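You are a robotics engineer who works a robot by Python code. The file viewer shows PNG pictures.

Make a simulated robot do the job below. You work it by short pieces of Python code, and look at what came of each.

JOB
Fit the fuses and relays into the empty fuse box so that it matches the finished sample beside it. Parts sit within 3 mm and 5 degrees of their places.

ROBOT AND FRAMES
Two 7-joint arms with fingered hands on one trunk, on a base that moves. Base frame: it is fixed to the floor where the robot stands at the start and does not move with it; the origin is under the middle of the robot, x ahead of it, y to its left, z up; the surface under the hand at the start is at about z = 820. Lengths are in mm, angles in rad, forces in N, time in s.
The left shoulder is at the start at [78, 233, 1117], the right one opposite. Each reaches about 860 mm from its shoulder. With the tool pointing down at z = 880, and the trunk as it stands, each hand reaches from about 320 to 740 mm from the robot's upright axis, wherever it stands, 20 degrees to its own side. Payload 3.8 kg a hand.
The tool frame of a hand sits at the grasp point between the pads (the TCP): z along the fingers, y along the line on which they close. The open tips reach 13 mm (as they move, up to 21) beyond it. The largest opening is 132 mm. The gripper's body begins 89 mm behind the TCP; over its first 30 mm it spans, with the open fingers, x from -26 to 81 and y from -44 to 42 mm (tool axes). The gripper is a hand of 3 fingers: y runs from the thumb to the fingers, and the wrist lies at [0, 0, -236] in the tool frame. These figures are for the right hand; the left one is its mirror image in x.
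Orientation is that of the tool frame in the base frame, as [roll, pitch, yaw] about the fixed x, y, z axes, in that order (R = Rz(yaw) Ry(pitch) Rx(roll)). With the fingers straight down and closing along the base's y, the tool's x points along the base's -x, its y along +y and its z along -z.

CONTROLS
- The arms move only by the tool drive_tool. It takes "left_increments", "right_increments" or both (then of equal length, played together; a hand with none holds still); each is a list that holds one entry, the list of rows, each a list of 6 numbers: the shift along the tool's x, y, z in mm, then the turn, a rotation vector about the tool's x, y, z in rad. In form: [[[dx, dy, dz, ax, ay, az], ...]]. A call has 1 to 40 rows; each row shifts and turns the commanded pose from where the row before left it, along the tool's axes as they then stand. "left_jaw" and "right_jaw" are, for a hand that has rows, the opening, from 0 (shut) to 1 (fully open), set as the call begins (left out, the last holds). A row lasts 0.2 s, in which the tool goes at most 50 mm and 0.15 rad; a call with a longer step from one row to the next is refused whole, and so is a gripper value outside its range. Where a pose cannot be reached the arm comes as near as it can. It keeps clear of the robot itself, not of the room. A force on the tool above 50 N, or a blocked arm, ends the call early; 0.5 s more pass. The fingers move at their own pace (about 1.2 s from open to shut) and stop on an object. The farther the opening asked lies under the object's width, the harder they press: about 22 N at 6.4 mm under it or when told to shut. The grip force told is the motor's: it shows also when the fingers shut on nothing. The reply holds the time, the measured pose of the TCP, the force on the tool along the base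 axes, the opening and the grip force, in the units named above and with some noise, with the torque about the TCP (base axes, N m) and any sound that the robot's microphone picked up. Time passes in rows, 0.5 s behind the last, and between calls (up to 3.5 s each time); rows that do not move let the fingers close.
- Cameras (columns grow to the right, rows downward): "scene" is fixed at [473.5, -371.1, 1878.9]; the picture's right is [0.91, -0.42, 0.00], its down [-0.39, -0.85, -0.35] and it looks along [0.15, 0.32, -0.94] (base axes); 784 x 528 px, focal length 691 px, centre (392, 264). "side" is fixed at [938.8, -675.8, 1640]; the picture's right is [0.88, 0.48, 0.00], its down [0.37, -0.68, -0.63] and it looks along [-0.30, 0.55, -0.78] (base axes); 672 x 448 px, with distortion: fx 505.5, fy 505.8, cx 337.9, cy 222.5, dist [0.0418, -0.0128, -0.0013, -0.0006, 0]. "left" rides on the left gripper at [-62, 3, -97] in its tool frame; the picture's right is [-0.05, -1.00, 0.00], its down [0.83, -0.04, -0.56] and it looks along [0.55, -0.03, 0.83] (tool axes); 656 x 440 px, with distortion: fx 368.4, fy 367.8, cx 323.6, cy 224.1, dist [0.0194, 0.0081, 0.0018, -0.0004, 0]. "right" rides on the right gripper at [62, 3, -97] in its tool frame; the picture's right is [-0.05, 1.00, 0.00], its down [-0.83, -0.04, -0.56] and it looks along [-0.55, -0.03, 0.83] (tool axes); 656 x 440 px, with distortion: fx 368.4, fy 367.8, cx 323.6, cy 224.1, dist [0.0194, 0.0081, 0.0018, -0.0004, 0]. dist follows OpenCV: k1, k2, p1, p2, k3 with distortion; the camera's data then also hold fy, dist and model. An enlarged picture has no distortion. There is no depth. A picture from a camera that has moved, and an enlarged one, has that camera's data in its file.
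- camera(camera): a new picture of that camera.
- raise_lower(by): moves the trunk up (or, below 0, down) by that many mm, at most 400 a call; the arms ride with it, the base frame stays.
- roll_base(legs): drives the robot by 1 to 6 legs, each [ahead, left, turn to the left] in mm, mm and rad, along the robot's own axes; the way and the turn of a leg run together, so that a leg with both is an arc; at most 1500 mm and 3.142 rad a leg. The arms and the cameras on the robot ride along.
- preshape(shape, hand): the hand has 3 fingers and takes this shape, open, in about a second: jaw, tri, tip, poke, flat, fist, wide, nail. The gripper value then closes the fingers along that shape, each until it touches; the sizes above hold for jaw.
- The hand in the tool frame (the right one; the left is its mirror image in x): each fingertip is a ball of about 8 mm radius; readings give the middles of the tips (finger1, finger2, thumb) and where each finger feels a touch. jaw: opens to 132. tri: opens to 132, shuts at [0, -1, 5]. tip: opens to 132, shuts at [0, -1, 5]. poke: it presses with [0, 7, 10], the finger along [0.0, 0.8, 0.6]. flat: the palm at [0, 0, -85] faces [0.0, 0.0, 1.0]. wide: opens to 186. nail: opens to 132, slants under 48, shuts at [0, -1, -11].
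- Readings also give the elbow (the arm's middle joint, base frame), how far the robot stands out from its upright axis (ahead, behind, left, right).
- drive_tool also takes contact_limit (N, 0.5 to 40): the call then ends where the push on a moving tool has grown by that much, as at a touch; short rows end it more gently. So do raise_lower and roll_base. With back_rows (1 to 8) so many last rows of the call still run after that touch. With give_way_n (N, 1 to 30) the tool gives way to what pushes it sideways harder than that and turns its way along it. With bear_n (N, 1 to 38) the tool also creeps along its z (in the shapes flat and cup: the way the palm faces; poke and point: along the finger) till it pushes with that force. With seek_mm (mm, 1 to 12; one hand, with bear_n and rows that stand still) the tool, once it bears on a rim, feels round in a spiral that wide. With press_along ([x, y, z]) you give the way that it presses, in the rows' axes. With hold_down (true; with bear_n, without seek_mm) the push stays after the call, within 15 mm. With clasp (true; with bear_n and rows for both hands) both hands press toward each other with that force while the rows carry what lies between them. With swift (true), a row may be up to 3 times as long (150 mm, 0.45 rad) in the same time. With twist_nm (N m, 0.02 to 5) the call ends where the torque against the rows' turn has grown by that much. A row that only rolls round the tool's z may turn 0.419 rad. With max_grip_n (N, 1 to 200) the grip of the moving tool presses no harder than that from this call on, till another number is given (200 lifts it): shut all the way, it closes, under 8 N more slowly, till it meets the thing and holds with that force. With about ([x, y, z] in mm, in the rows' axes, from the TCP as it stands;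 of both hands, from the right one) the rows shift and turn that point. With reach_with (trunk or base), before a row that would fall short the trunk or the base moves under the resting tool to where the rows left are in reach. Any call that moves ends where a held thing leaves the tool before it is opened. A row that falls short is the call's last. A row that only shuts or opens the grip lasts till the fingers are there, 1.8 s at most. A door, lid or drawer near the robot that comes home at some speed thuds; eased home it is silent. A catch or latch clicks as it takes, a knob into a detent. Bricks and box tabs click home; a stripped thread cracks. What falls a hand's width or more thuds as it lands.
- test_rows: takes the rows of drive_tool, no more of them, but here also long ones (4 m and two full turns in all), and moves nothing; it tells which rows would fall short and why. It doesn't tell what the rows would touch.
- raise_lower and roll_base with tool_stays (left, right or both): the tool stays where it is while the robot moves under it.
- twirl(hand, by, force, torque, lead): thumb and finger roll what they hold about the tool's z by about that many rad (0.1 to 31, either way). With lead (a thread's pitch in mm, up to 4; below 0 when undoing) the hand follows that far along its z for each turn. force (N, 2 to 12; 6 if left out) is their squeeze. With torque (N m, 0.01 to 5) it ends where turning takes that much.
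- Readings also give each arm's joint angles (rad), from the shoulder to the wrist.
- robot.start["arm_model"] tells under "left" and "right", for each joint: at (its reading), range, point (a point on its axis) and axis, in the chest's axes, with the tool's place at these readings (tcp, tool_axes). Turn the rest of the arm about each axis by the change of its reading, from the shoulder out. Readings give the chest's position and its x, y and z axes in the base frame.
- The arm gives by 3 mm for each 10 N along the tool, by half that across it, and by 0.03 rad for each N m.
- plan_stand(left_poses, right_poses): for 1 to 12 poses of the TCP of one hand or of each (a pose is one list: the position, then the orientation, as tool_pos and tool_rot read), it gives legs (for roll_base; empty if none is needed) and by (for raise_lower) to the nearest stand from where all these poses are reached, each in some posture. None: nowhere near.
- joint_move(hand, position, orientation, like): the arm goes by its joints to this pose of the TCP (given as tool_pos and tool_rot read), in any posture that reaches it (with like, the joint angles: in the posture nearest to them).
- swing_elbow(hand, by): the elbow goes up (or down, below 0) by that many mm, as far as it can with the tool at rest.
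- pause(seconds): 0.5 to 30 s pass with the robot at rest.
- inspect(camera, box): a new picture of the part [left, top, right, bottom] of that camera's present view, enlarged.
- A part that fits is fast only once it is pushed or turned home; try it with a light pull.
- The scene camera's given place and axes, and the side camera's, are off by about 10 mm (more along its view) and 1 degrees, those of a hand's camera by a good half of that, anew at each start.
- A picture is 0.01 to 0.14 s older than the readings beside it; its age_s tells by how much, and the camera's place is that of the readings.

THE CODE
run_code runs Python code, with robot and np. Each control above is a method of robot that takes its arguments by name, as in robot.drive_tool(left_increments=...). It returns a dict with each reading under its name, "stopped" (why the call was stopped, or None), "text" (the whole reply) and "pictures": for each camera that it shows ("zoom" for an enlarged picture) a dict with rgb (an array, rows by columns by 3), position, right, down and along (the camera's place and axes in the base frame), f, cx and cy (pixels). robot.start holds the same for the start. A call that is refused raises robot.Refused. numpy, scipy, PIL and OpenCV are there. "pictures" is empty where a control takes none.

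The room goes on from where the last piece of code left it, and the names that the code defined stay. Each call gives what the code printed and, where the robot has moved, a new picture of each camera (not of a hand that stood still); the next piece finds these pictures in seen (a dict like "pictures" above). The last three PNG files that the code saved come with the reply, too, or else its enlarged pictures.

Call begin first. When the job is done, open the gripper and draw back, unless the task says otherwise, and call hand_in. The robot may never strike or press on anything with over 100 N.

Request:
begin()

```text
The code runs in /workdir/runs/start0.
time: 0.0
left_tool_pos: [591.7, 100.2, 1064.6]
left_tool_rot: [-3.14, 0.0, 3.141]
left_ft_force: [-0.3, 0.4, 0.2]
left_wrist_torque: [0.01, -0.02, -0.04]
left_grip_width: 132.0
left_grasp_force: 0.0
left_shape: jaw
left_fingertips: [[-11.9, 74.3, 6.3], [11.9, 74.3, 5.5], [-0.3, -75.1, 3.6]]
left_joint angles: [2.36, -0.25, 1.573, 1.087, 1.635, 2.011, -1.92]
left_elbow: [328.2, 33.9, 1178.3]
right_tool_pos: [366.8, -240.7, 1065.2]
right_tool_rot: [3.141, 0.0, -3.141]
right_ft_force: [0.7, 0.0, -0.3]
right_wrist_torque: [-0.05, -0.01, 0.01]
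right_grip_width: 131.9
right_grasp_force: 0.0
right_shape: jaw
right_fingertips: [[12.3, 73.6, 4.9], [-12.0, 73.7, 4.7], [0.7, -75.1, 4.0]]
right_joint angles: [0.208, 2.429, 0.578, 2.04, 2.402, -1.396, -0.77]
right_elbow: [148.7, -440.5, 1330.6]
trunk travel left (down, up): [-400.0, 82.0]
robot x, y, heading: [-0.9, -2.6, 0.001]
stands out: [679.0, 280.0, 319.0, 519.0]
chest position: [33.3, 0.0, 1100.2]
chest axes: [[0.9148, 0.0, -0.4039], [0.0, 1.0, 0.0], [0.4039, 0.0, 0.9148]]
at 0 s; pictures: scene, right, left, side
```

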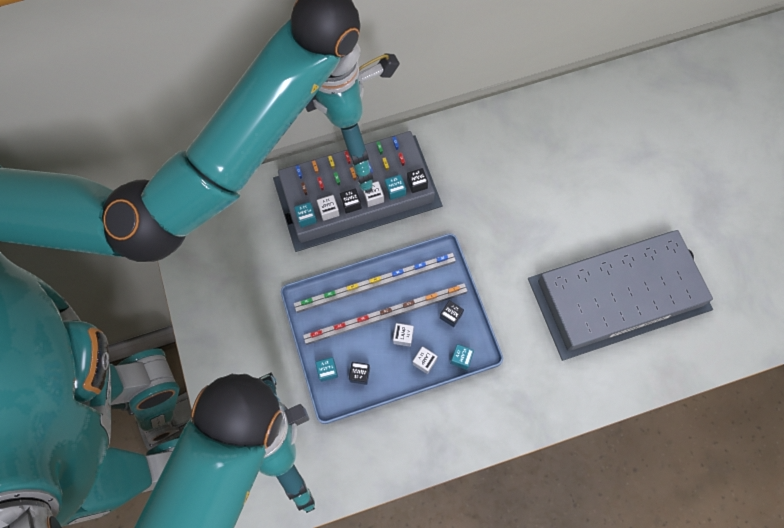

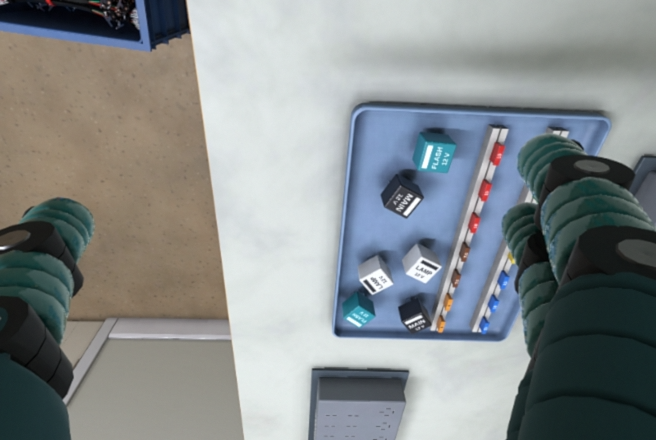

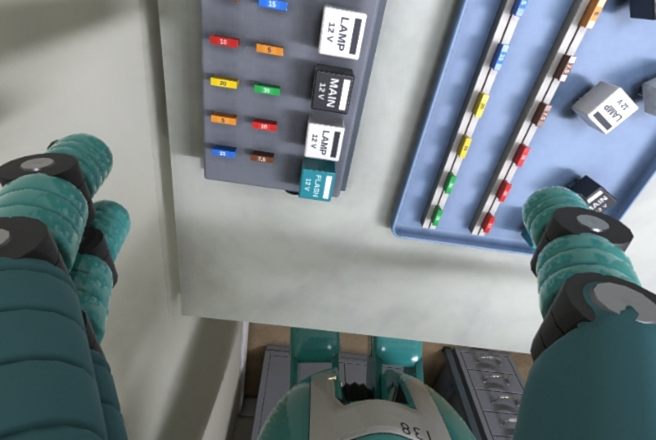

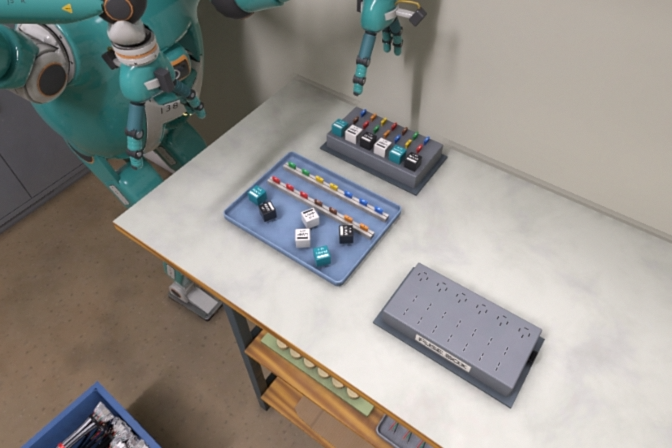

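```python
from PIL import Image
import json
print(robot.start.keys())
for k,v in robot.start['pictures'].items():
    print(k,{a:(b if a!='rgb' else b.shape) for a,b in v.items()})
print(robot.start['arm_model'])
def save(p,name): Image.fromarray(np.asarray(p['rgb']).astype(np.uint8)).save(name)
r=robot.inspect(camera='scene',box=[260,120,460,260]); z1=r['pictures']['zoom']; save(z1,'a.png')
print({a:(b if a!='rgb' else b.shape) for a,b in z1.items()})
r=robot.inspect(camera='scene',box=[270,225,520,430]); z2=r['pictures']['zoom']; save(z2,'b.png')
r=robot.inspect(camera='scene',box=[515,220,725,370]); z3=r['pictures']['zoom']; save(z3,'c.png')
print(r['text'])
```

```text
dict_keys(['stopped', 'text', 'time', 'left_tool_pos', 'left_tool_rot', 'left_ft_force', 'left_wrist_torque', 'left_grip_width', 'left_grasp_force', 'left_shape', 'left_fingertips', 'left_joint angles', 'left_elbow', 'right_tool_pos', 'right_tool_rot', 'right_ft_force', 'right_wrist_torque', 'right_grip_width', 'right_grasp_force', 'right_shape', 'right_fingertips', 'right_joint angles', 'right_elbow', 'trunk travel left (down, up)', 'robot x, y, heading', 'stands out', 'chest position', 'chest axes', 'pictures', 'arm_model'])
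scene {'position': array([ 473.5, -371.1, 1878.9]), 'right': array([ 0.9069, -0.4213,  0.    ]), 'down': array([-0.3947, -0.8496, -0.3499]), 'along': array([ 0.1474,  0.3173, -0.9368]), 'f': 691.3, 'cx': 392.0, 'cy': 264.0, 'age_s': 0.022, 'rgb': (528, 784, 3)}
right {'position': array([ 304.5, -239. , 1162.3]), 'right': array([5.120e-02, 9.987e-01, 3.000e-04]), 'down': array([ 0.8305, -0.0427,  0.5554]), 'along': array([ 0.5547, -0.0283, -0.8316]), 'f': 368.4, 'cx': 323.6, 'cy': 224.1, 'fy': 367.8, 'dist': array([ 0.0194,  0.0081,  0.0018, -0.0004,  0.    ]), 'model': 'radial', 'age_s': 0.054, 'rgb': (440, 656, 3)}
left {'position': array([ 654.6,  101.9, 1161.9]), 'right': array([ 0.052 , -0.9987,  0.0012]), 'down': array([-0.8314, -0.0426,  0.5541]), 'along': array([-0.5533, -0.0298, -0.8325]), 'f': 368.4, 'cx': 323.6, 'cy': 224.1, 'fy': 367.8, 'dist': array([ 0.0194,  0.0081,  0.0018, -0.0004,  0.    ]), 'model': 'radial', 'age_s': 0.027, 'rgb': (440, 656, 3)}
side {'position': array([ 938.8, -675.8, 1640. ]), 'right': array([0.8779, 0.4789, 0.    ]), 'down': array([ 0.3715, -0.681 , -0.6311]), 'along': array([-0.3022,  0.554 , -0.7757]), 'f': 505.5, 'cx': 337.9, 'cy': 222.5, 'fy': 505.8, 'dist': array([ 0.0418, -0.0128, -0.0013, -0.0006,  0.    ]), 'model': 'radial', 'age_s': 0.043, 'rgb': (448, 672, 3)}
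{'left': {'at': [2.36003, -0.24958, 1.57307, 1.08647, 1.63625, 2.00992, -1.91986], 'range': [[-1.15192, 2.96706], [-0.40143, 2.56563], [-2.56563, 2.56563], [0.03491, 2.51327], [-2.86234, 2.86234], [-2.00713, 2.00713], [-3.00197, 3.00197]], 'point': [[20.0, 173.9, 0.0], [34.4, 232.6, 33.3], [92.5, 167.0, 74.3], [238.9, 34.9, 187.9], [307.3, 36.9, 260.4], [430.1, 99.4, 408.7], [452.3, 99.4, 358.4]], 'axis': [[0.0, -0.9553, -0.2955], [-0.7099, -0.2081, 0.6729], [-0.6007, 0.6778, -0.424], [-0.7091, -0.2066, 0.6742], [-0.6066, -0.3089, -0.7326], [-0.3125, 0.9399, -0.1376], [-0.4038, -0.0003, 0.9149]], 'slides': [False, False, False, False, False, False, False], 'tcp': [525.5, 99.5, 192.5], 'tool_axes': [[-0.9149, 0.0006, -0.4038], [0.0004, 1.0, 0.0005], [0.4038, 0.0003, -0.9149]]}, 'right': {'at': [0.20717, 2.43002, 0.57718, 2.04064, 2.40227, -1.39661, -0.76882], 'range': [[-1.15192, 2.96706], [-0.40143, 2.56563], [-2.56563, 2.56563], [0.03491, 2.51327], [-2.86234, 2.86234], [-2.00713, 2.00713], [-3.00197, 3.00197]], 'point': [[20.0, -173.9, 0.0], [24.2, -242.8, 0.4], [13.6, -306.3, 72.6], [10.5, -440.8, 256.2], [83.5, -384.4, 294.0], [224.4, -241.1, 317.9], [246.6, -241.0, 267.6]], 'axis': [[0.0, -0.9553, 0.2955], [-0.9786, -0.0608, -0.1966], [-0.1092, -0.6564, 0.7465], [-0.6801, 0.597, 0.4255], [0.6958, 0.7084, 0.1181], [0.6581, -0.6948, 0.2901], [0.4039, 0.0006, -0.9148]], 'slides': [False, False, False, False, False, False, False], 'tcp': [319.8, -240.9, 101.7], 'tool_axes': [[-0.9148, -0.0007, -0.4039], [-0.0009, 1.0, 0.0003], [0.4039, 0.0006, -0.9148]]}}
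{'position': array([ 473.5, -371.1, 1878.9]), 'right': array([ 0.9069, -0.4213,  0.    ]), 'down': array([-0.3947, -0.8496, -0.3499]), 'along': array([ 0.1474,  0.3173, -0.9368]), 'f': 2607.1, 'cx': 512.7, 'cy': 543.1, 'age_s': 0.022, 'rgb': (528, 784, 3)}
3.52 times; it has an f, cx and cy of its own
at 0 s; pictures: a.png, b.png, c.png
```

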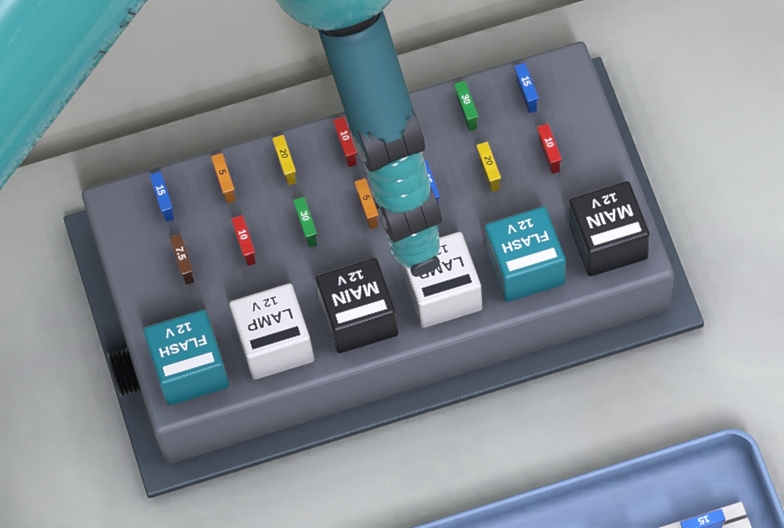

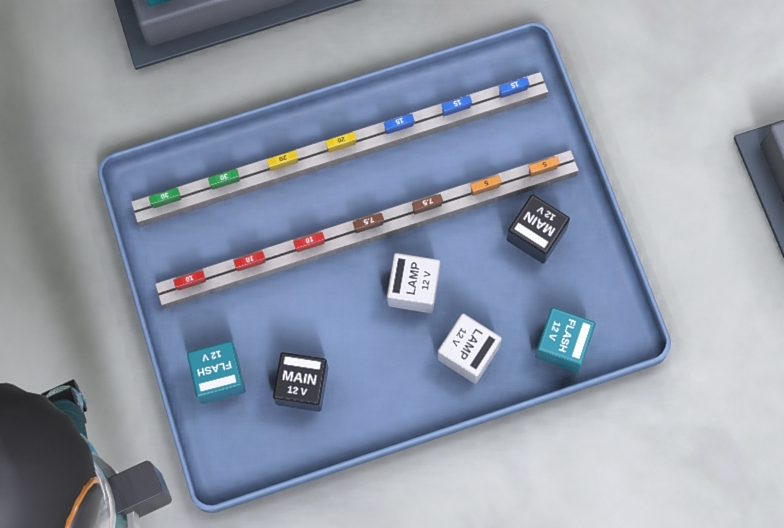

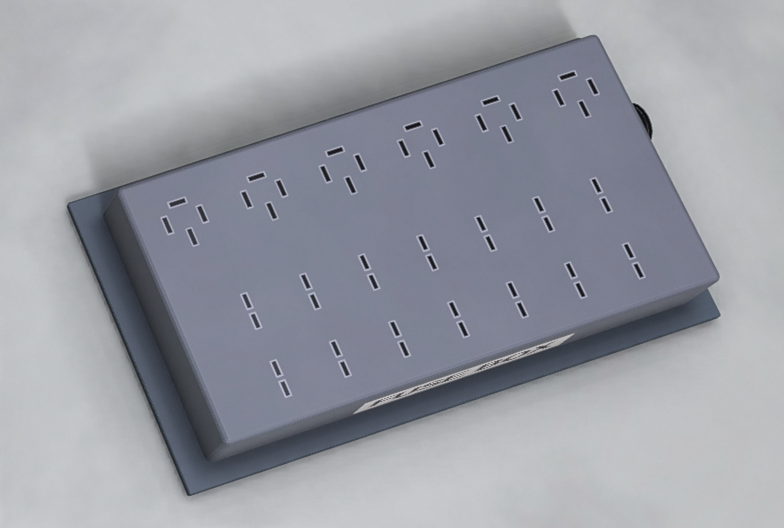

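```python
import cv2, time
from scipy.spatial.transform import Rotation as Rot
np.set_printoptions(precision=2,suppress=True,linewidth=160)
def ray(p,u,v):
    f=p['f']; fy=p.get('fy',f)
    if p.get('dist') is not None:
        K=np.array([[f,0,p['cx']],[0,fy,p['cy']],[0,0,1.]])
        xy=cv2.undistortPoints(np.array([[[u,v]]],float),K,np.array(p['dist'],float))[0,0]
    else: xy=np.array([(u-p['cx'])/f,(v-p['cy'])/fy])
    d=xy[0]*np.array(p['right'])+xy[1]*np.array(p['down'])+np.array(p['along'])
    return np.array(p['position'],float),d/np.linalg.norm(d)
def onz(p,u,v,z):
    o,d=ray(p,u,v); return o+d*(z-o[2])/d[2]
def proj(p,X):
    X=np.atleast_2d(np.array(X,float))-np.array(p['position'])
    c=np.stack([X@np.array(p['right']),X@np.array(p['down']),X@np.array(p['along'])],1)
    f=p['f']; fy=p.get('fy',f)
    K=np.array([[f,0,p['cx']],[0,fy,p['cy']],[0,0,1.]])
    d=np.array(p['dist'],float) if p.get('dist') is not None else np.zeros(5)
    return cv2.projectPoints(c,np.zeros(3),np.zeros(3),K,d)[0][:,0]
def tri(obs):
    A=np.zeros((3,3));b=np.zeros(3)
    for p,u,v in obs:
        o,d=ray(p,u,v);M=np.eye(3)-np.outer(d,d);A+=M;b+=M@o
    X=np.linalg.solve(A,b)
    return X,[np.linalg.norm(np.cross(X-ray(p,u,v)[0],ray(p,u,v)[1])) for p,u,v in obs]
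S=robot.start['pictures']
for n,(u,v) in dict(bl=(219,445),br=(719,279),tr=(597,36),tl=(119,189)).items(): print(n,onz(z3,u,v,860))
for n,(u,v) in dict(bl=(188,495),br=(720,316),tl=(68,204)).items(): print('base',n,onz(z3,u,v,823))
for n,(u,v) in dict(bl=(200,510),br=(672,355),tr=(545,22),tl=(98,160)).items(): print('tray',n,onz(z2,u,v,835))
for n,(u,v) in dict(bl=(160,435),br=(672,275),tr=(585,42),tl=(84,191)).items(): print('sample',n,onz(z1,u,v,860))
for u,v in [(315,527),(783,378),(160,265),(230,440),(783,10),(275,163)]: print('table',onz(S['scene'],u,v,820))
for u,v in [(114,222),(297,78),(425,447)]: print('table side',onz(S['side'],u,v,820))
for u,v in [(98,385),(160,447),(15,447)]: print('crate',onz(S['side'],u,v,300),onz(S['side'],u,v,200))
r=robot.inspect(camera='side',box=[310,90,460,200]); z4=r['pictures']['zoom']; save(z4,'a.png')
r=robot.inspect(camera='side',box=[220,145,410,290]); z5=r['pictures']['zoom']; save(z5,'b.png')
r=robot.inspect(camera='side',box=[360,255,560,415]); z6=r['pictures']['zoom']; save(z6,'c.png')
```

```text
bl [ 822.32 -259.68  860.  ]
br [1058.68 -287.43  860.  ]
tr [1074.21 -166.86  860.  ]
tl [ 840.56 -139.88  860.  ]
base bl [ 811.29 -269.43  823.  ]
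base br [1070.38 -299.27  823.  ]
base tl [ 829.04 -128.01  823.  ]
tray bl [ 435.24 -201.32  835.  ]
tray br [ 724.74 -235.99  835.  ]
tray tr [752.93 -12.31 835.  ]
tray tl [460.68  21.37 835.  ]
sample bl [518.88  81.32 860.  ]
sample br [748.81  57.5  860.  ]
sample tr [764.58 178.36 860.  ]
sample tl [532.58 203.12 860.  ]
table [ 370.79 -330.52  820.  ]
table [1107.3  -436.15  820.  ]
table [295.54 145.7  820.  ]
table [ 302.56 -164.95  820.  ]
table [1528.64  141.39  820.  ]
table [535.16 241.91 820.  ]
table side [ 210.98 -311.79  820.  ]
table side [280.75 299.34 820.  ]
table side [ 948.04 -414.6   820.  ]
crate [ 121.24 -520.76  300.  ] [  60.23 -509.19  200.  ]
crate [ 373.31 -563.56  300.  ] [ 331.11 -555.18  200.  ]
crate [  59.11 -730.39  300.  ] [  -6.54 -734.47  200.  ]
at 0 s; pictures: a.png, b.png, c.png
```

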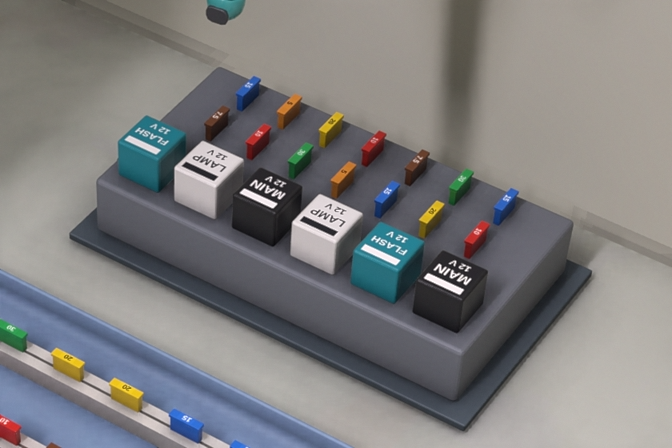

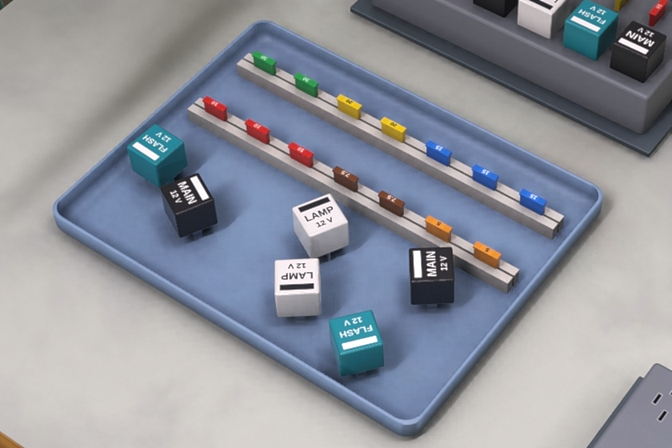

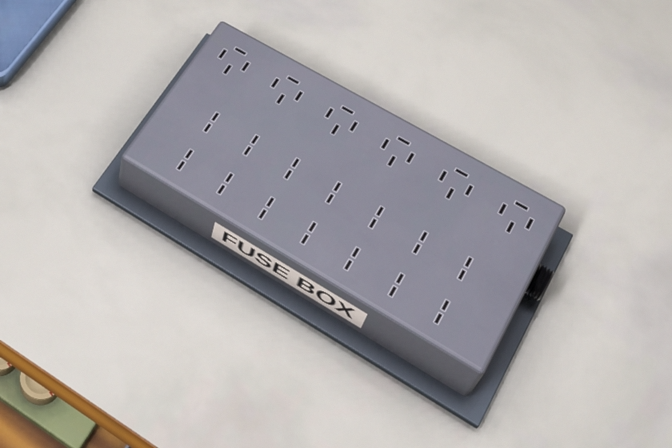

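```python
def Rm(rpy): return Rot.from_euler('xyz',rpy).as_matrix()
def rpy(R): return Rot.from_matrix(R).as_euler('xyz')
def Rdown(yaw):  # yaw=0: closing along base y, tool x = -x
    return Rot.from_euler('z',yaw).as_matrix()@np.diag([-1.,1,-1])
def pose(p,R): return [float(x) for x in p]+[float(x) for x in rpy(R)]
a=np.radians(-6.5)
for nm,ps in dict(box=[pose([1050,-190,880],Rdown(a)),pose([1040,-265,880],Rdown(a)),pose([850,-170,880],Rdown(a))],
   both=[pose([1050,-190,880],Rdown(a)),pose([1040,-265,880],Rdown(a)),pose([850,-170,880],Rdown(a)),pose([480,-20,850],Rdown(a)),pose([720,-50,850],Rdown(a))]).items():
    for h in ('left','right'):
        try:
            r=robot.plan_stand(**{h+'_poses':ps}); print(nm,h,r['text'])
        except Exception as e: print(e)
r=robot.test_rows(right_increments=[[[-(1050-367),50,185,0,0,0]]]); print(r['text'])
r=robot.test_rows(right_increments=[[[-(850-367),50,185,0,0,0]]]); print(r['text'])
```

```text
box left legs: [[750.0, -675.0, 0.0]]
by: 0.0
box right legs: [[825.0, -525.0, 0.0], [0.0, 0.0, 1.047]]
by: 0.0
both left legs: [[750.0, -675.0, 0.0], [0.0, 0.0, 0.262]]
by: 0.0
both right legs: None
by: None
right hand would fall short: row 1 (row 1: joint 2 at its end (1 is at the shoulder); short by 556.0 mm and 0.0 rad; no clear posture reaches the last pose from here; it does with the base 450.0 mm ahead and 0.0 to the left; with reach_with the robot looks for a place from which the rows are in reach)
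right fingertips at the last pose, as now bent (base frame): [[1038.0, -116.0, 875.0], [1062.0, -116.0, 875.0], [1050.0, -265.0, 876.0]]
right hand would fall short: row 1 (row 1: joint 2 at its end (1 is at the shoulder); short by 364.0 mm and 0.0 rad; no clear posture reaches the last pose from here; it does with the base 200.0 mm ahead and 0.0 to the left; with reach_with the robot looks for a place from which the rows are in reach)
right fingertips at the last pose, as now bent (base frame): [[838.0, -116.0, 875.0], [862.0, -116.0, 875.0], [850.0, -265.0, 876.0]]
at 0 s; pictures: scene, side
```

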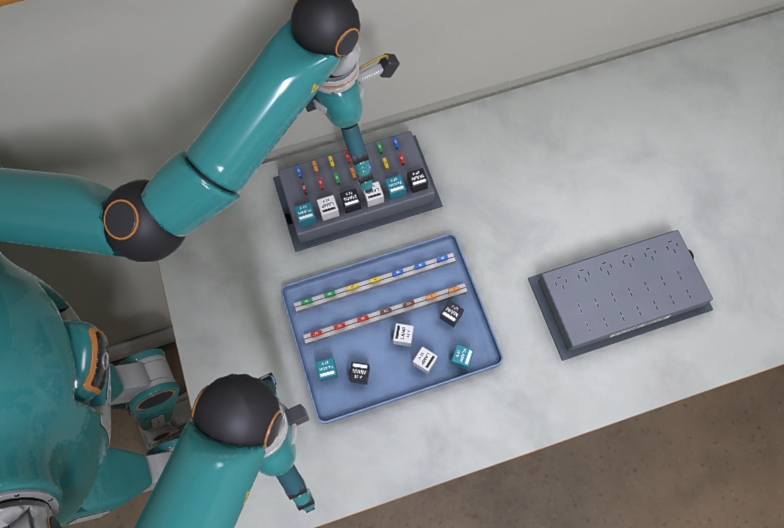

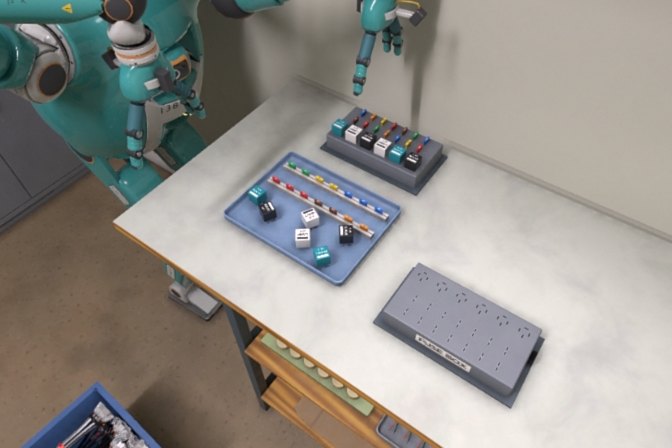

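```python
st=dict(robot.start)
def upd(r):
    global st
    for k,v in r.items():
        if k not in('pictures',): st[k]=v
    return r
def cur(h): return np.array(st[h+'_tool_pos'],float),Rm(st[h+'_tool_rot'])
def mkrows(p0,R0,p1,R1,step=40,astep=0.13,n=None):
    rv=Rot.from_matrix(R0.T@R1).as_rotvec()
    if n is None: n=max(1,int(np.ceil(np.linalg.norm(p1-p0)/step)),int(np.ceil(np.linalg.norm(rv)/astep)))
    rows=[];R=R0.copy()
    for i in range(n):
        d=R.T@((p1-p0)/n); rows.append([float(x) for x in d]+[float(x) for x in rv/n]); R=R@Rot.from_rotvec(rv/n).as_matrix()
    return rows
def drive(h,rows,jaw=None,**kw):
    a={h+'_increments':[rows]}
    if jaw is not None: a[h+'_jaw']=float(jaw)
    return upd(robot.drive_tool(**a,**kw))
def brief(h,r=None):
    p,R=cur(h)
    print(h,'t',st['time'],'p',p,'rpy',np.round(st[h+'_tool_rot'],3).tolist(),'F',st[h+'_ft_force'],'w',st[h+'_grip_width'],'g',st[h+'_grasp_force'],'stop',st['stopped'])
def goto(h,p=None,R=None,jaw=None,step=40,astep=0.13,test=False,quiet=False,**kw):
    p0,R0=cur(h)
    p1=p0 if p is None else np.array(p,float); R1=R0 if R is None else R
    rows=mkrows(p0,R0,p1,R1,step,astep)
    if test:
        t=robot.test_rows(**{h+'_increments':[rows]})['text']; print(t); return t
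    r=drive(h,rows,jaw,**kw)
    if not quiet: brief(h)
    return r
goto('left',[740,100,1065],test=True)
goto('left',[720,100,1065],test=True)
```

```text
left hand would fall short: row 2, 3, 4 (row 2: the arm is stretched; short by 9.0 mm and 0.0 rad; no clear posture reaches the last pose from here; it does with the base 200.0 mm ahead and 0.0 to the left; with reach_with the robot looks for a place from which the rows are in reach)
left fingertips at the last pose, as now bent (base frame): [[753.0, 173.0, 1060.0], [729.0, 173.0, 1060.0], [740.0, 24.0, 1061.0]]
left hand would fall short: row 3, 4 (row 3: the arm is stretched; short by 30.0 mm and 0.0 rad; no clear posture reaches the last pose from here; it does with the base 200.0 mm ahead and 0.0 to the left; it does with the tool turned by [0.0, -0.524, 0.0] rad about the base axes; with reach_with the robot looks for a place from which the rows are in reach)
left fingertips at the last pose, as now bent (base frame): [[733.0, 173.0, 1060.0], [709.0, 173.0, 1060.0], [720.0, 24.0, 1061.0]]
at 0 s; pictures: scene, side
```

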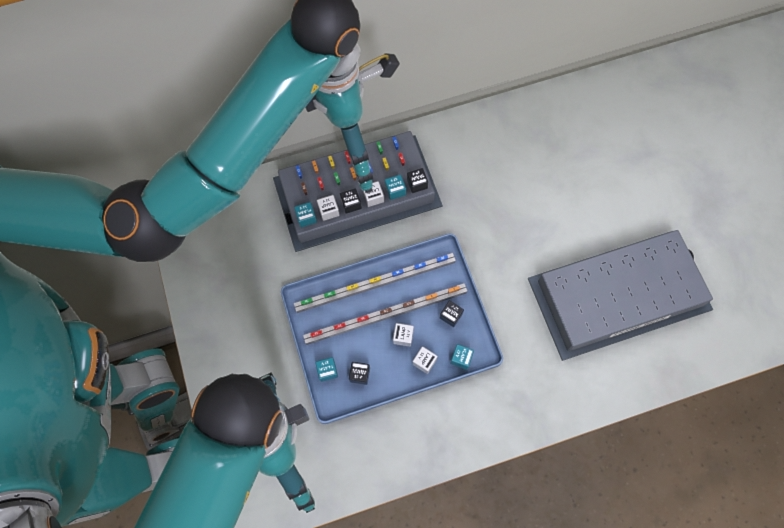

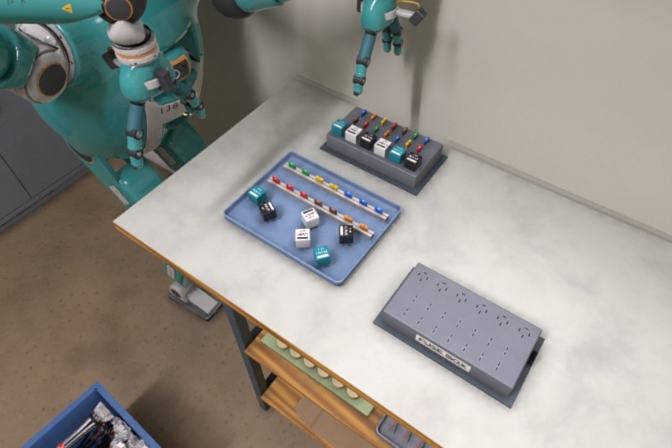

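```python
Rt=Rot.from_euler('y',-0.5).as_matrix()@Rdown(0)
t=goto('left',[655,100,1000],Rt,test=True)
if 'short' not in t:
    goto('left',[655,100,1000],Rt,step=25)
    sp1=robot.camera(camera='left')['pictures']['left']
    r=robot.inspect(camera='left',box=[170,20,470,220]); sa=r['pictures']['zoom']; save(sa,'a.png')
    r=robot.inspect(camera='left',box=[170,200,470,400]); sb=r['pictures']['zoom']; save(sb,'b.png')
```

```text
every row is in reach
left fingertips at the last pose, as now bent (base frame): [[668.0, 174.0, 1001.0], [647.0, 174.0, 990.0], [657.0, 25.0, 996.0]]
left t 1.8 p [ 656.6  100.8 1000.3] rpy [3.137, 0.5, 3.137] F [0.7, -0.5, -0.5] w 132.0 g 0.0 stop None
at 2 s; pictures: scene, left, side, a.png, b.png
```

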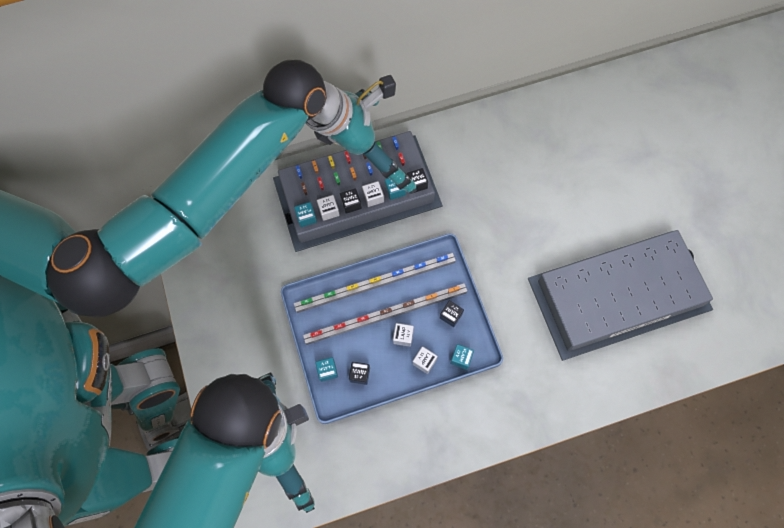

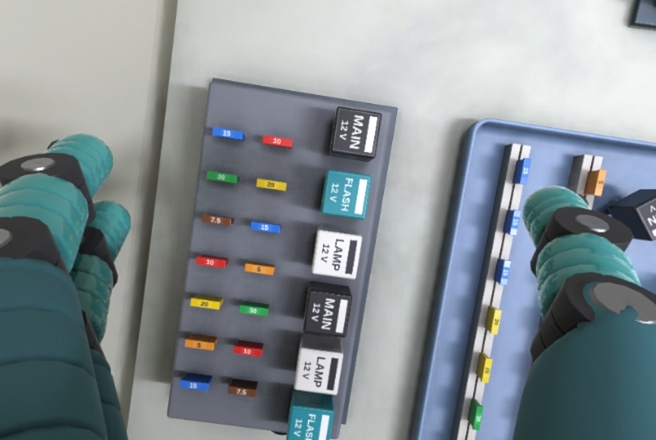

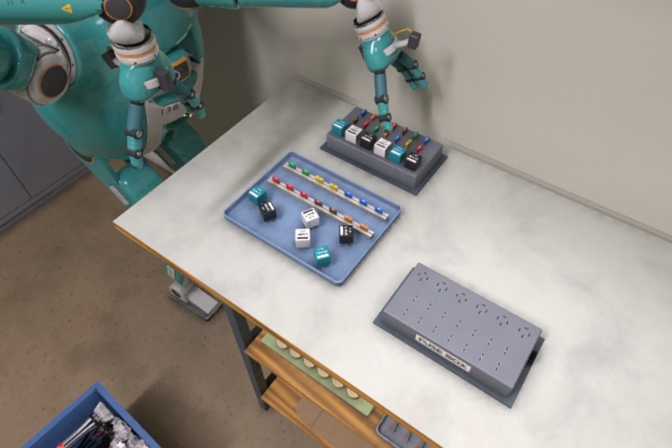

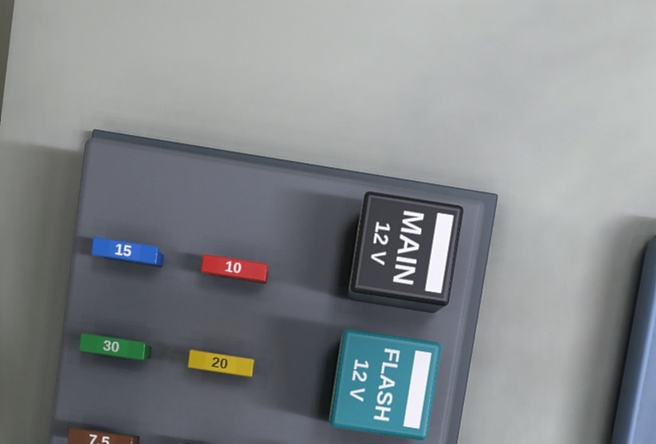

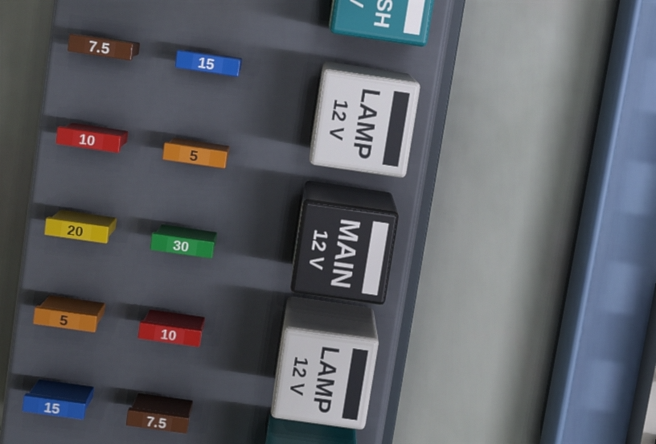

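```python
goto('left',[560,100,1070],Rdown(0),step=30)
t=goto('right',[366,-330,1080],Rdown(-1.0),test=True)
if 'short' not in t:
    goto('right',[366,-330,1080],Rdown(-1.0),step=25)
    f1=robot.camera(camera='right')['pictures']['right']; save(f1,'a.png')
t=goto('right',[300,-400,1080],Rdown(-2.0),test=True)
if 'short' not in t:
    goto('right',[300,-400,1080],Rdown(-2.0),step=25)
    f2=robot.camera(camera='right')['pictures']['right']; save(f2,'b.png')
print(st['right_joint angles'],st['stands out'])
```

```text
left t 3.1 p [ 560.    98.3 1070.7] rpy [-3.141, 0.002, -3.136] F [-1.1, 0.3, -0.5] w 132.0 g 0.1 stop None
every row is in reach
right fingertips at the last pose, as now bent (base frame): [[422.0, -280.0, 1075.0], [435.0, -300.0, 1075.0], [303.0, -370.0, 1076.0]]
right t 5.1 p [ 366.9 -329.8 1080.9] rpy [3.141, -0.004, 2.139] F [0.7, 0.2, 0.4] w 131.9 g 0.0 stop None
every row is in reach
right fingertips at the last pose, as now bent (base frame): [[372.0, -420.0, 1074.0], [362.0, -442.0, 1074.0], [231.0, -369.0, 1075.0]]
right t 7.1 p [ 300.2 -400.2 1078.7] rpy [3.14, 0.003, 1.14] F [-0.3, 0.2, 0.0] w 131.9 g 0.3 stop None
[-0.312, 1.761, 1.361, 2.065, 2.08, -2.009, 1.152] [646.0, 280.0, 314.0, 626.0]
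at 7 s; pictures: scene, right, left, side, a.png, b.png
```

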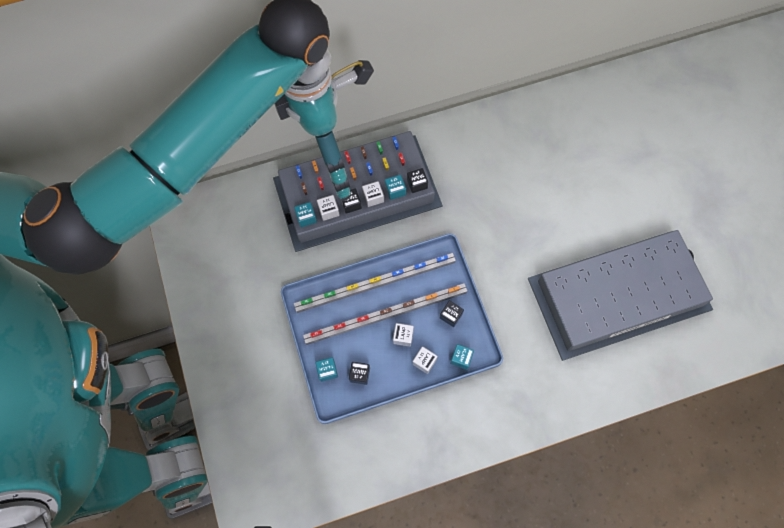

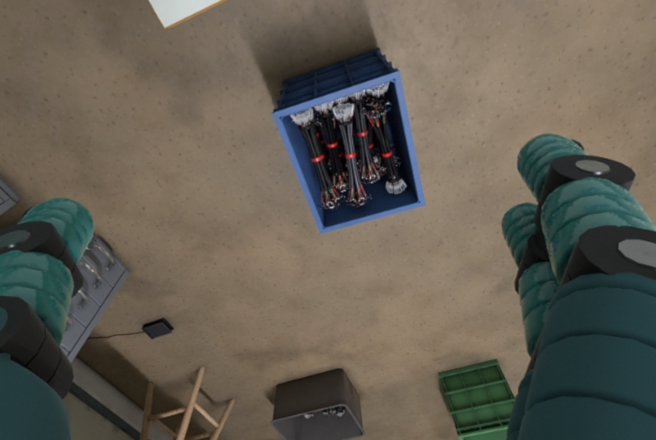

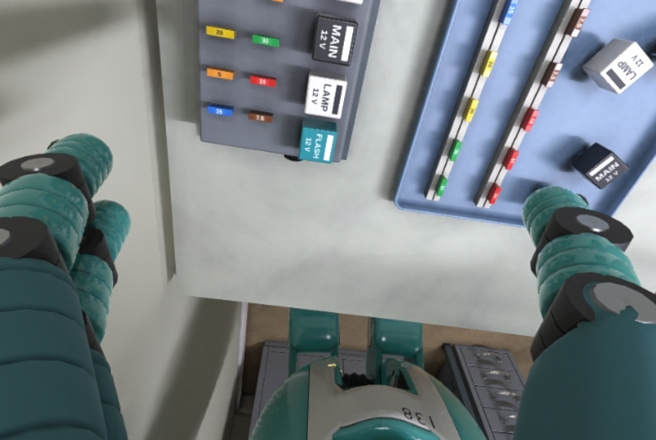

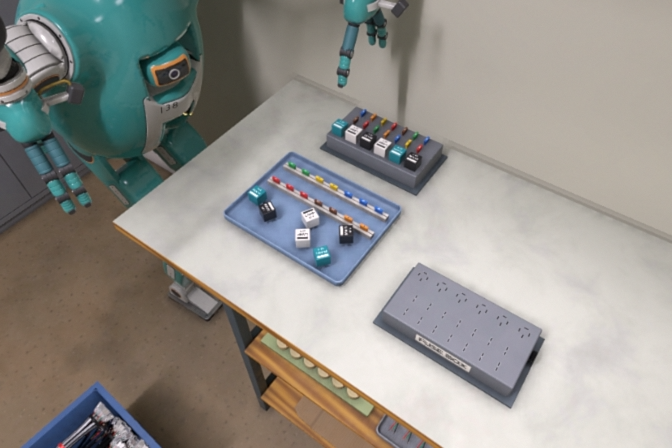

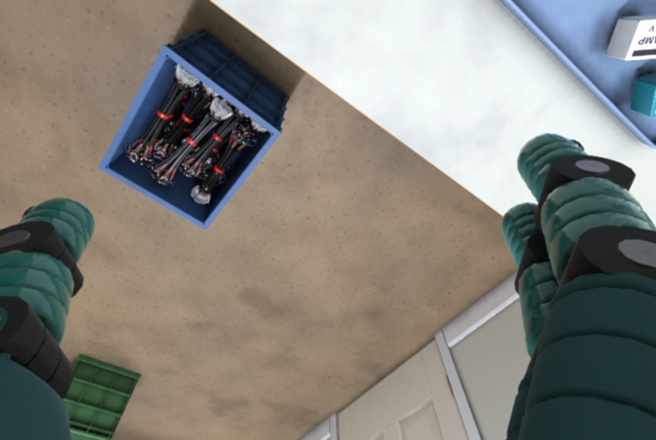

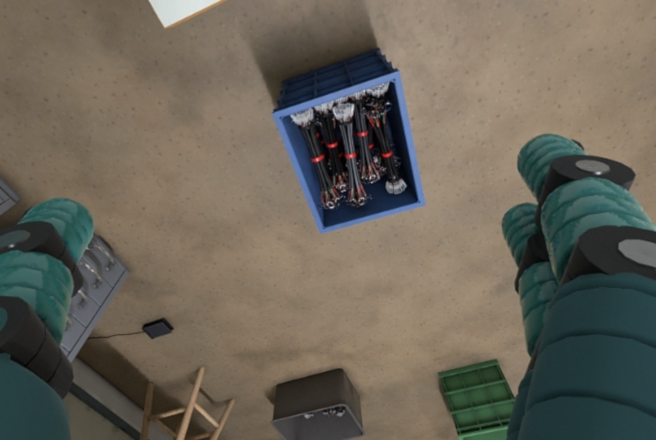

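```python
print('crate top A',tri([(f1,165,45),(f2,273,112),(S['side'],98,385)]))
print('crate top B',tri([(f1,281,133),(f2,399,70)]))
print('crate top C',tri([(f1,206,228),(f2,425,205)]))
print('crate top D',tri([(f1,99,167),(f2,321,232)]))
print('table corner',tri([(f2,165,28),(S['side'],114,222)]))
def ortho(p,z,x0,x1,y0,y1,s):
    xs=np.arange(x0,x1,s);ys=np.arange(y1,y0,-s)
    X,Y=np.meshgrid(xs,ys);P=np.stack([X.ravel(),Y.ravel(),np.full(X.size,float(z))],1)
    dep=(P-p['position'])@p['along']
    c=np.stack([(P-p['position'])@p['right']/dep,(P-p['position'])@p['down']/dep],1)
    uv=proj(p,P); bad=(dep<=1)|(np.abs(c)>1.3).any(1); uv[bad]=-100
    return cv2.remap(np.asarray(p['rgb']).astype(np.uint8),uv[:,0].reshape(X.shape).astype(np.float32),uv[:,1].reshape(X.shape).astype(np.float32),cv2.INTER_LINEAR)
def grid(im,x0,x1,y0,y1,s,g):
    im=im.copy()
    for x in np.arange(np.ceil(x0/g)*g,x1,g):
        u=int((x-x0)/s);cv2.line(im,(u,0),(u,im.shape[0]),(255,255,0),1);cv2.putText(im,str(int(x)),(u+2,12),0,0.4,(255,0,0),1)
    for y in np.arange(np.ceil(y0/g)*g,y1,g):
        v=int((y1-y)/s);cv2.line(im,(0,v),(im.shape[1],v),(255,255,0),1);cv2.putText(im,str(int(y)),(2,v-2),0,0.4,(255,0,0),1)
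    return im
B=(-1800,2200,-2600,600,5)
Image.fromarray(grid(ortho(f1,0,*B),*B,500)).save('a.png')
Image.fromarray(grid(ortho(f2,0,*B),*B,500)).save('b.png')
Image.fromarray(grid(np.maximum(ortho(seen['side'],0,*B),ortho(seen['left'],0,*B)),*B,500)).save('c.png')
```

```text
crate top A (array([ 109.33, -530.28,  308.84]), [np.float64(17.15589265088189), np.float64(8.559651717468311), np.float64(17.476881719930955)])
crate top B (array([ 382.07, -517.45,  528.76]), [np.float64(1.2588866934392784), np.float64(1.2588866934392207)])
crate top C (array([ 334.95, -794.39,  516.57]), [np.float64(0.9812797243148111), np.float64(0.9812797243149104)])
crate top D (array([ 119.8, -734.3,  549.3]), [np.float64(0.822311557376975), np.float64(0.8223115573770732)])
table corner (array([ 190.06, -309.24,  802.24]), [np.float64(7.253207443241277), np.float64(7.253207443241114)])
at 7 s; pictures: a.png, b.png, c.png
```

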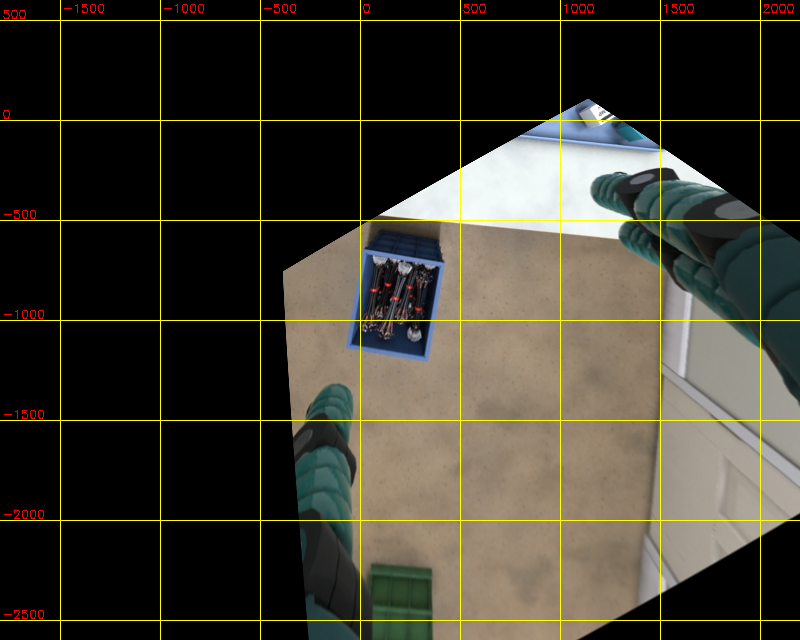

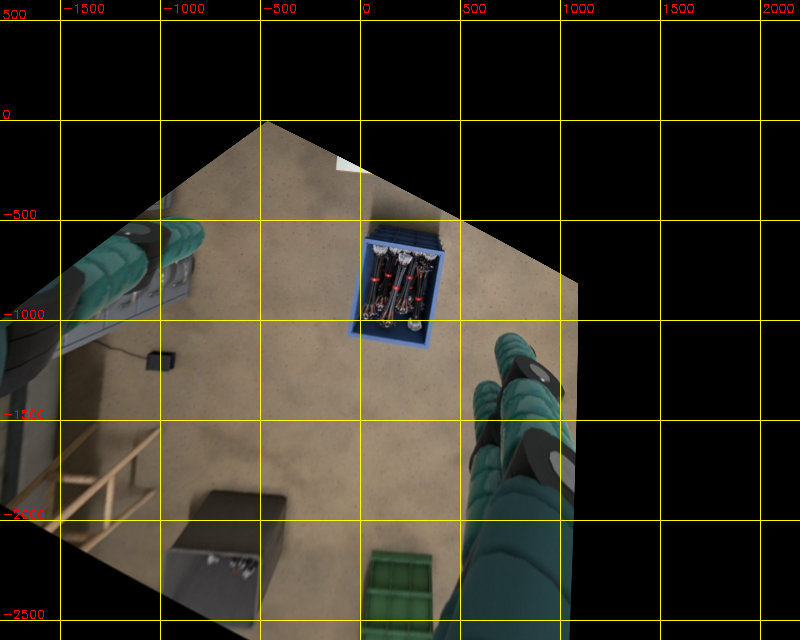

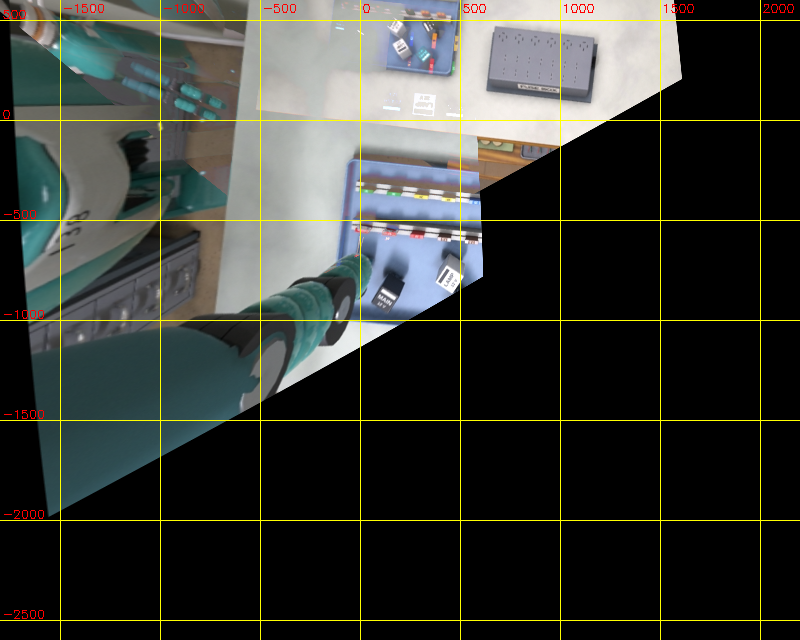

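```python
r=upd(robot.roll_base(legs=[[-290,-100,0]],contact_limit=15)); print(r['text'])
f3=robot.camera(camera='right')['pictures']['right']; f4=robot.camera(camera='left')['pictures']['left']
Image.fromarray(grid(ortho(f3,0,*B),*B,500)).save('a.png')
Image.fromarray(grid(ortho(f4,0,*B),*B,500)).save('b.png')
```

```text
time: 13.8
left_tool_pos: [276.4, 2.3, 1070.4]
left_tool_rot: [-3.141, 0.002, -3.136]
left_ft_force: [-0.4, 0.2, 0.7]
left_wrist_torque: [-0.02, 0.0, -0.01]
left_grip_width: 132.0
left_grasp_force: 0.0
left_shape: jaw
left_fingertips: [[-11.9, 74.3, 6.3], [11.9, 74.3, 5.5], [-0.3, -75.1, 3.6]]
left_joint angles: [2.719, -0.253, 2.206, 1.276, 1.185, 1.707, -1.953]
left_elbow: [-8.6, -83.8, 1255.8]
right_tool_pos: [17.4, -496.8, 1079.8]
right_tool_rot: [3.14, 0.003, 1.145]
right_ft_force: [0.3, -0.9, 0.2]
right_wrist_torque: [0.02, -0.01, 0.02]
right_grip_width: 131.9
right_grasp_force: 0.1
right_shape: jaw
right_fingertips: [[12.3, 73.6, 4.9], [-12.0, 73.7, 4.7], [0.7, -75.1, 4.0]]
right_joint angles: [-0.311, 1.761, 1.36, 2.065, 2.082, -2.011, 1.15]
right_elbow: [-194.6, -650.9, 1173.3]
trunk travel left (down, up): [-401.0, 80.0]
robot x, y, heading: [-285.5, -100.5, 0.006]
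stands out: [646.0, 280.0, 314.0, 626.0]
chest position: [-248.8, -99.2, 1103.0]
chest axes: [[0.9157, 0.0015, -0.4018], [-0.0016, 1.0, 0.0001], [0.4018, 0.0006, 0.9157]]
at 14 s; pictures: scene, right, left, side, a.png, b.png
```

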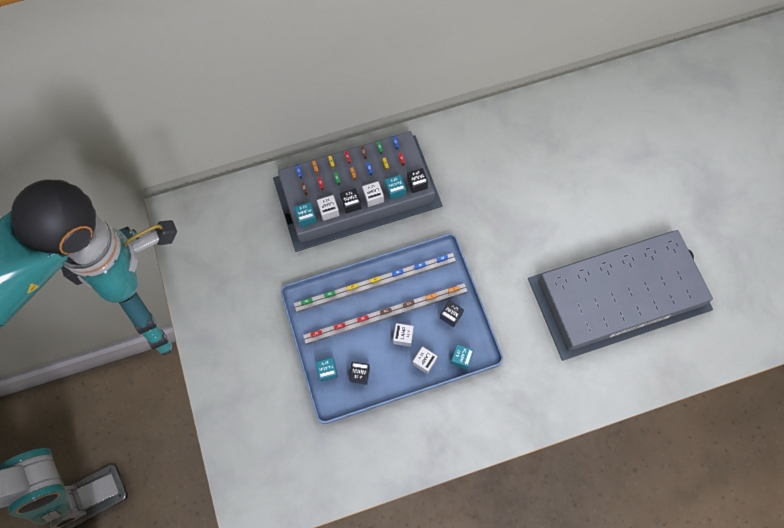

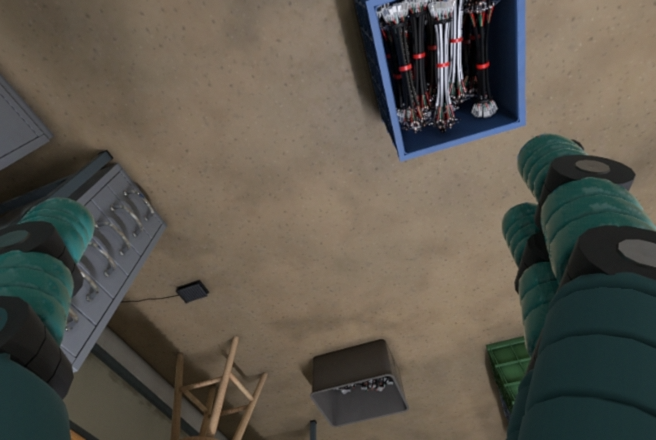

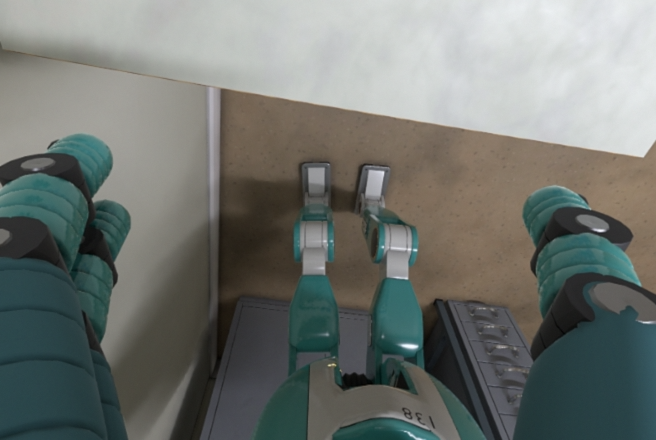

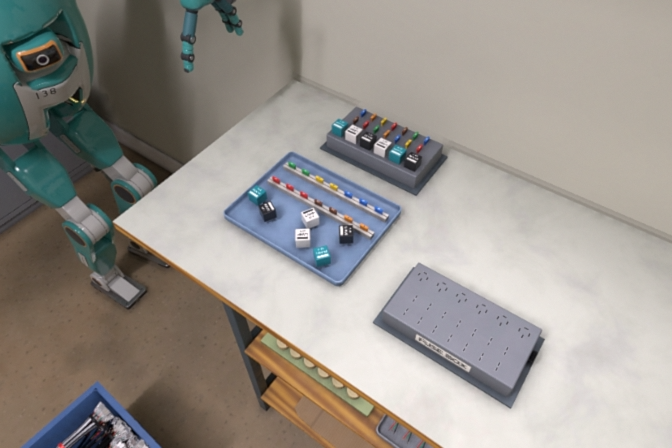

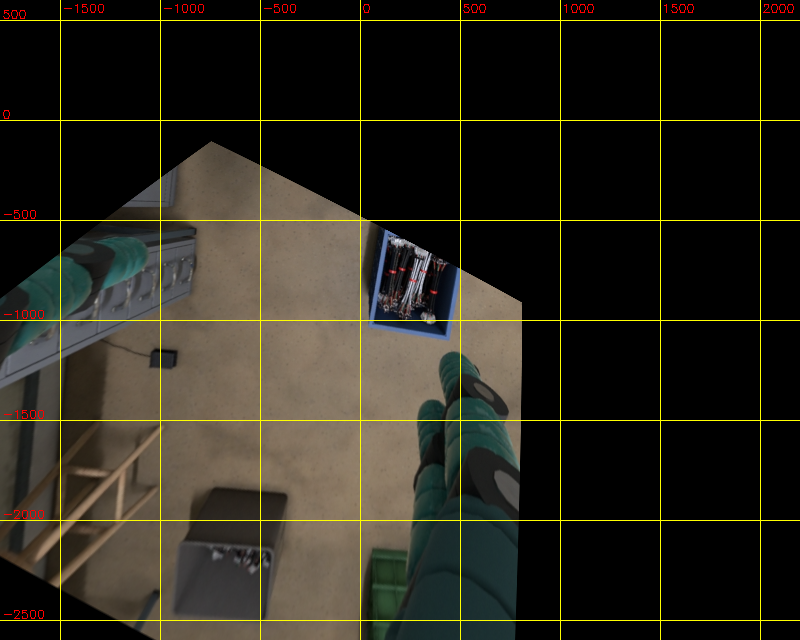

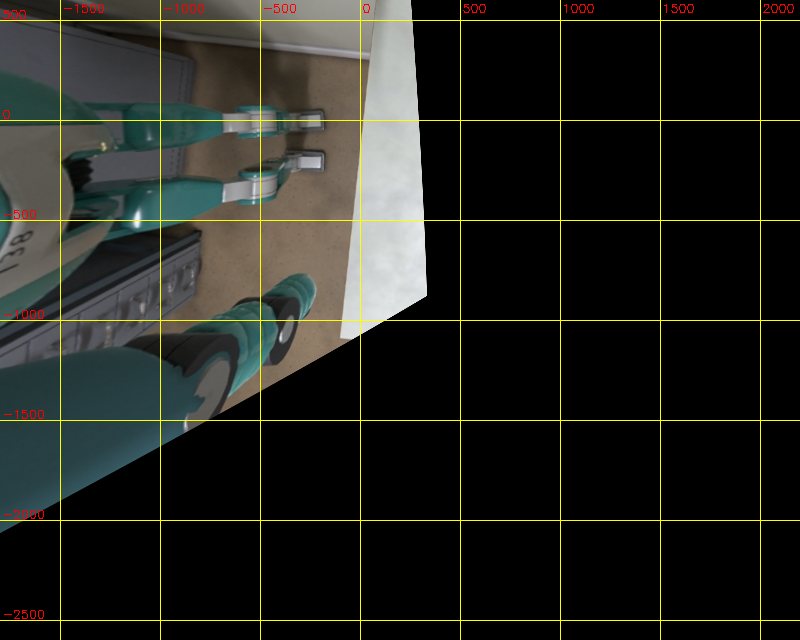

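```python
ref={}
for nm,cam,box in [('sc_s','scene',[265,125,450,255]),('sc_t','scene',[275,230,510,428]),('sc_b','scene',[520,225,720,365]),
                   ('sd_s','side',[310,95,460,198]),('sd_t','side',[220,148,410,288]),('sd_b','side',[365,258,555,412]),
                   ('sc_r1','scene',[285,265,415,352]),('sc_r2','scene',[360,240,490,327])]:
    ref[nm]=robot.inspect(camera=cam,box=box)['pictures']['zoom']
ref['scene']=robot.camera(camera='scene')['pictures']['scene']; ref['side']=robot.camera(camera='side')['pictures']['side']
save(ref['sc_s'],'a.png');save(ref['sc_r1'],'b.png');save(ref['sc_r2'],'c.png')
import pickle; pickle.dump(ref,open('ref.pkl','wb'))
t=goto('right',[110,-340,1070],Rdown(-0.8),test=True)
if 'short' not in t: goto('right',[110,-340,1070],Rdown(-0.8),step=25)
print(st['stands out'])
r=upd(robot.roll_base(legs=[[-10,-1180,0]],contact_limit=15)); print(r['stopped'],r['robot x, y, heading'])
```

```text
every row is in reach
right fingertips at the last pose, as now bent (base frame): [[155.0, -281.0, 1064.0], [172.0, -298.0, 1064.0], [57.0, -393.0, 1065.0]]
right t 16.3 p [ 108.7 -340.4 1067.3] rpy [-3.136, -0.001, 2.342] F [-0.1, -0.3, 0.0] w 131.9 g 0.0 stop None
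[646.0, 280.0, 314.0, 544.0]
None [-294.0, -1305.9, -0.001]
at 41 s; pictures: scene, right, left, side, a.png, b.png, c.png
```

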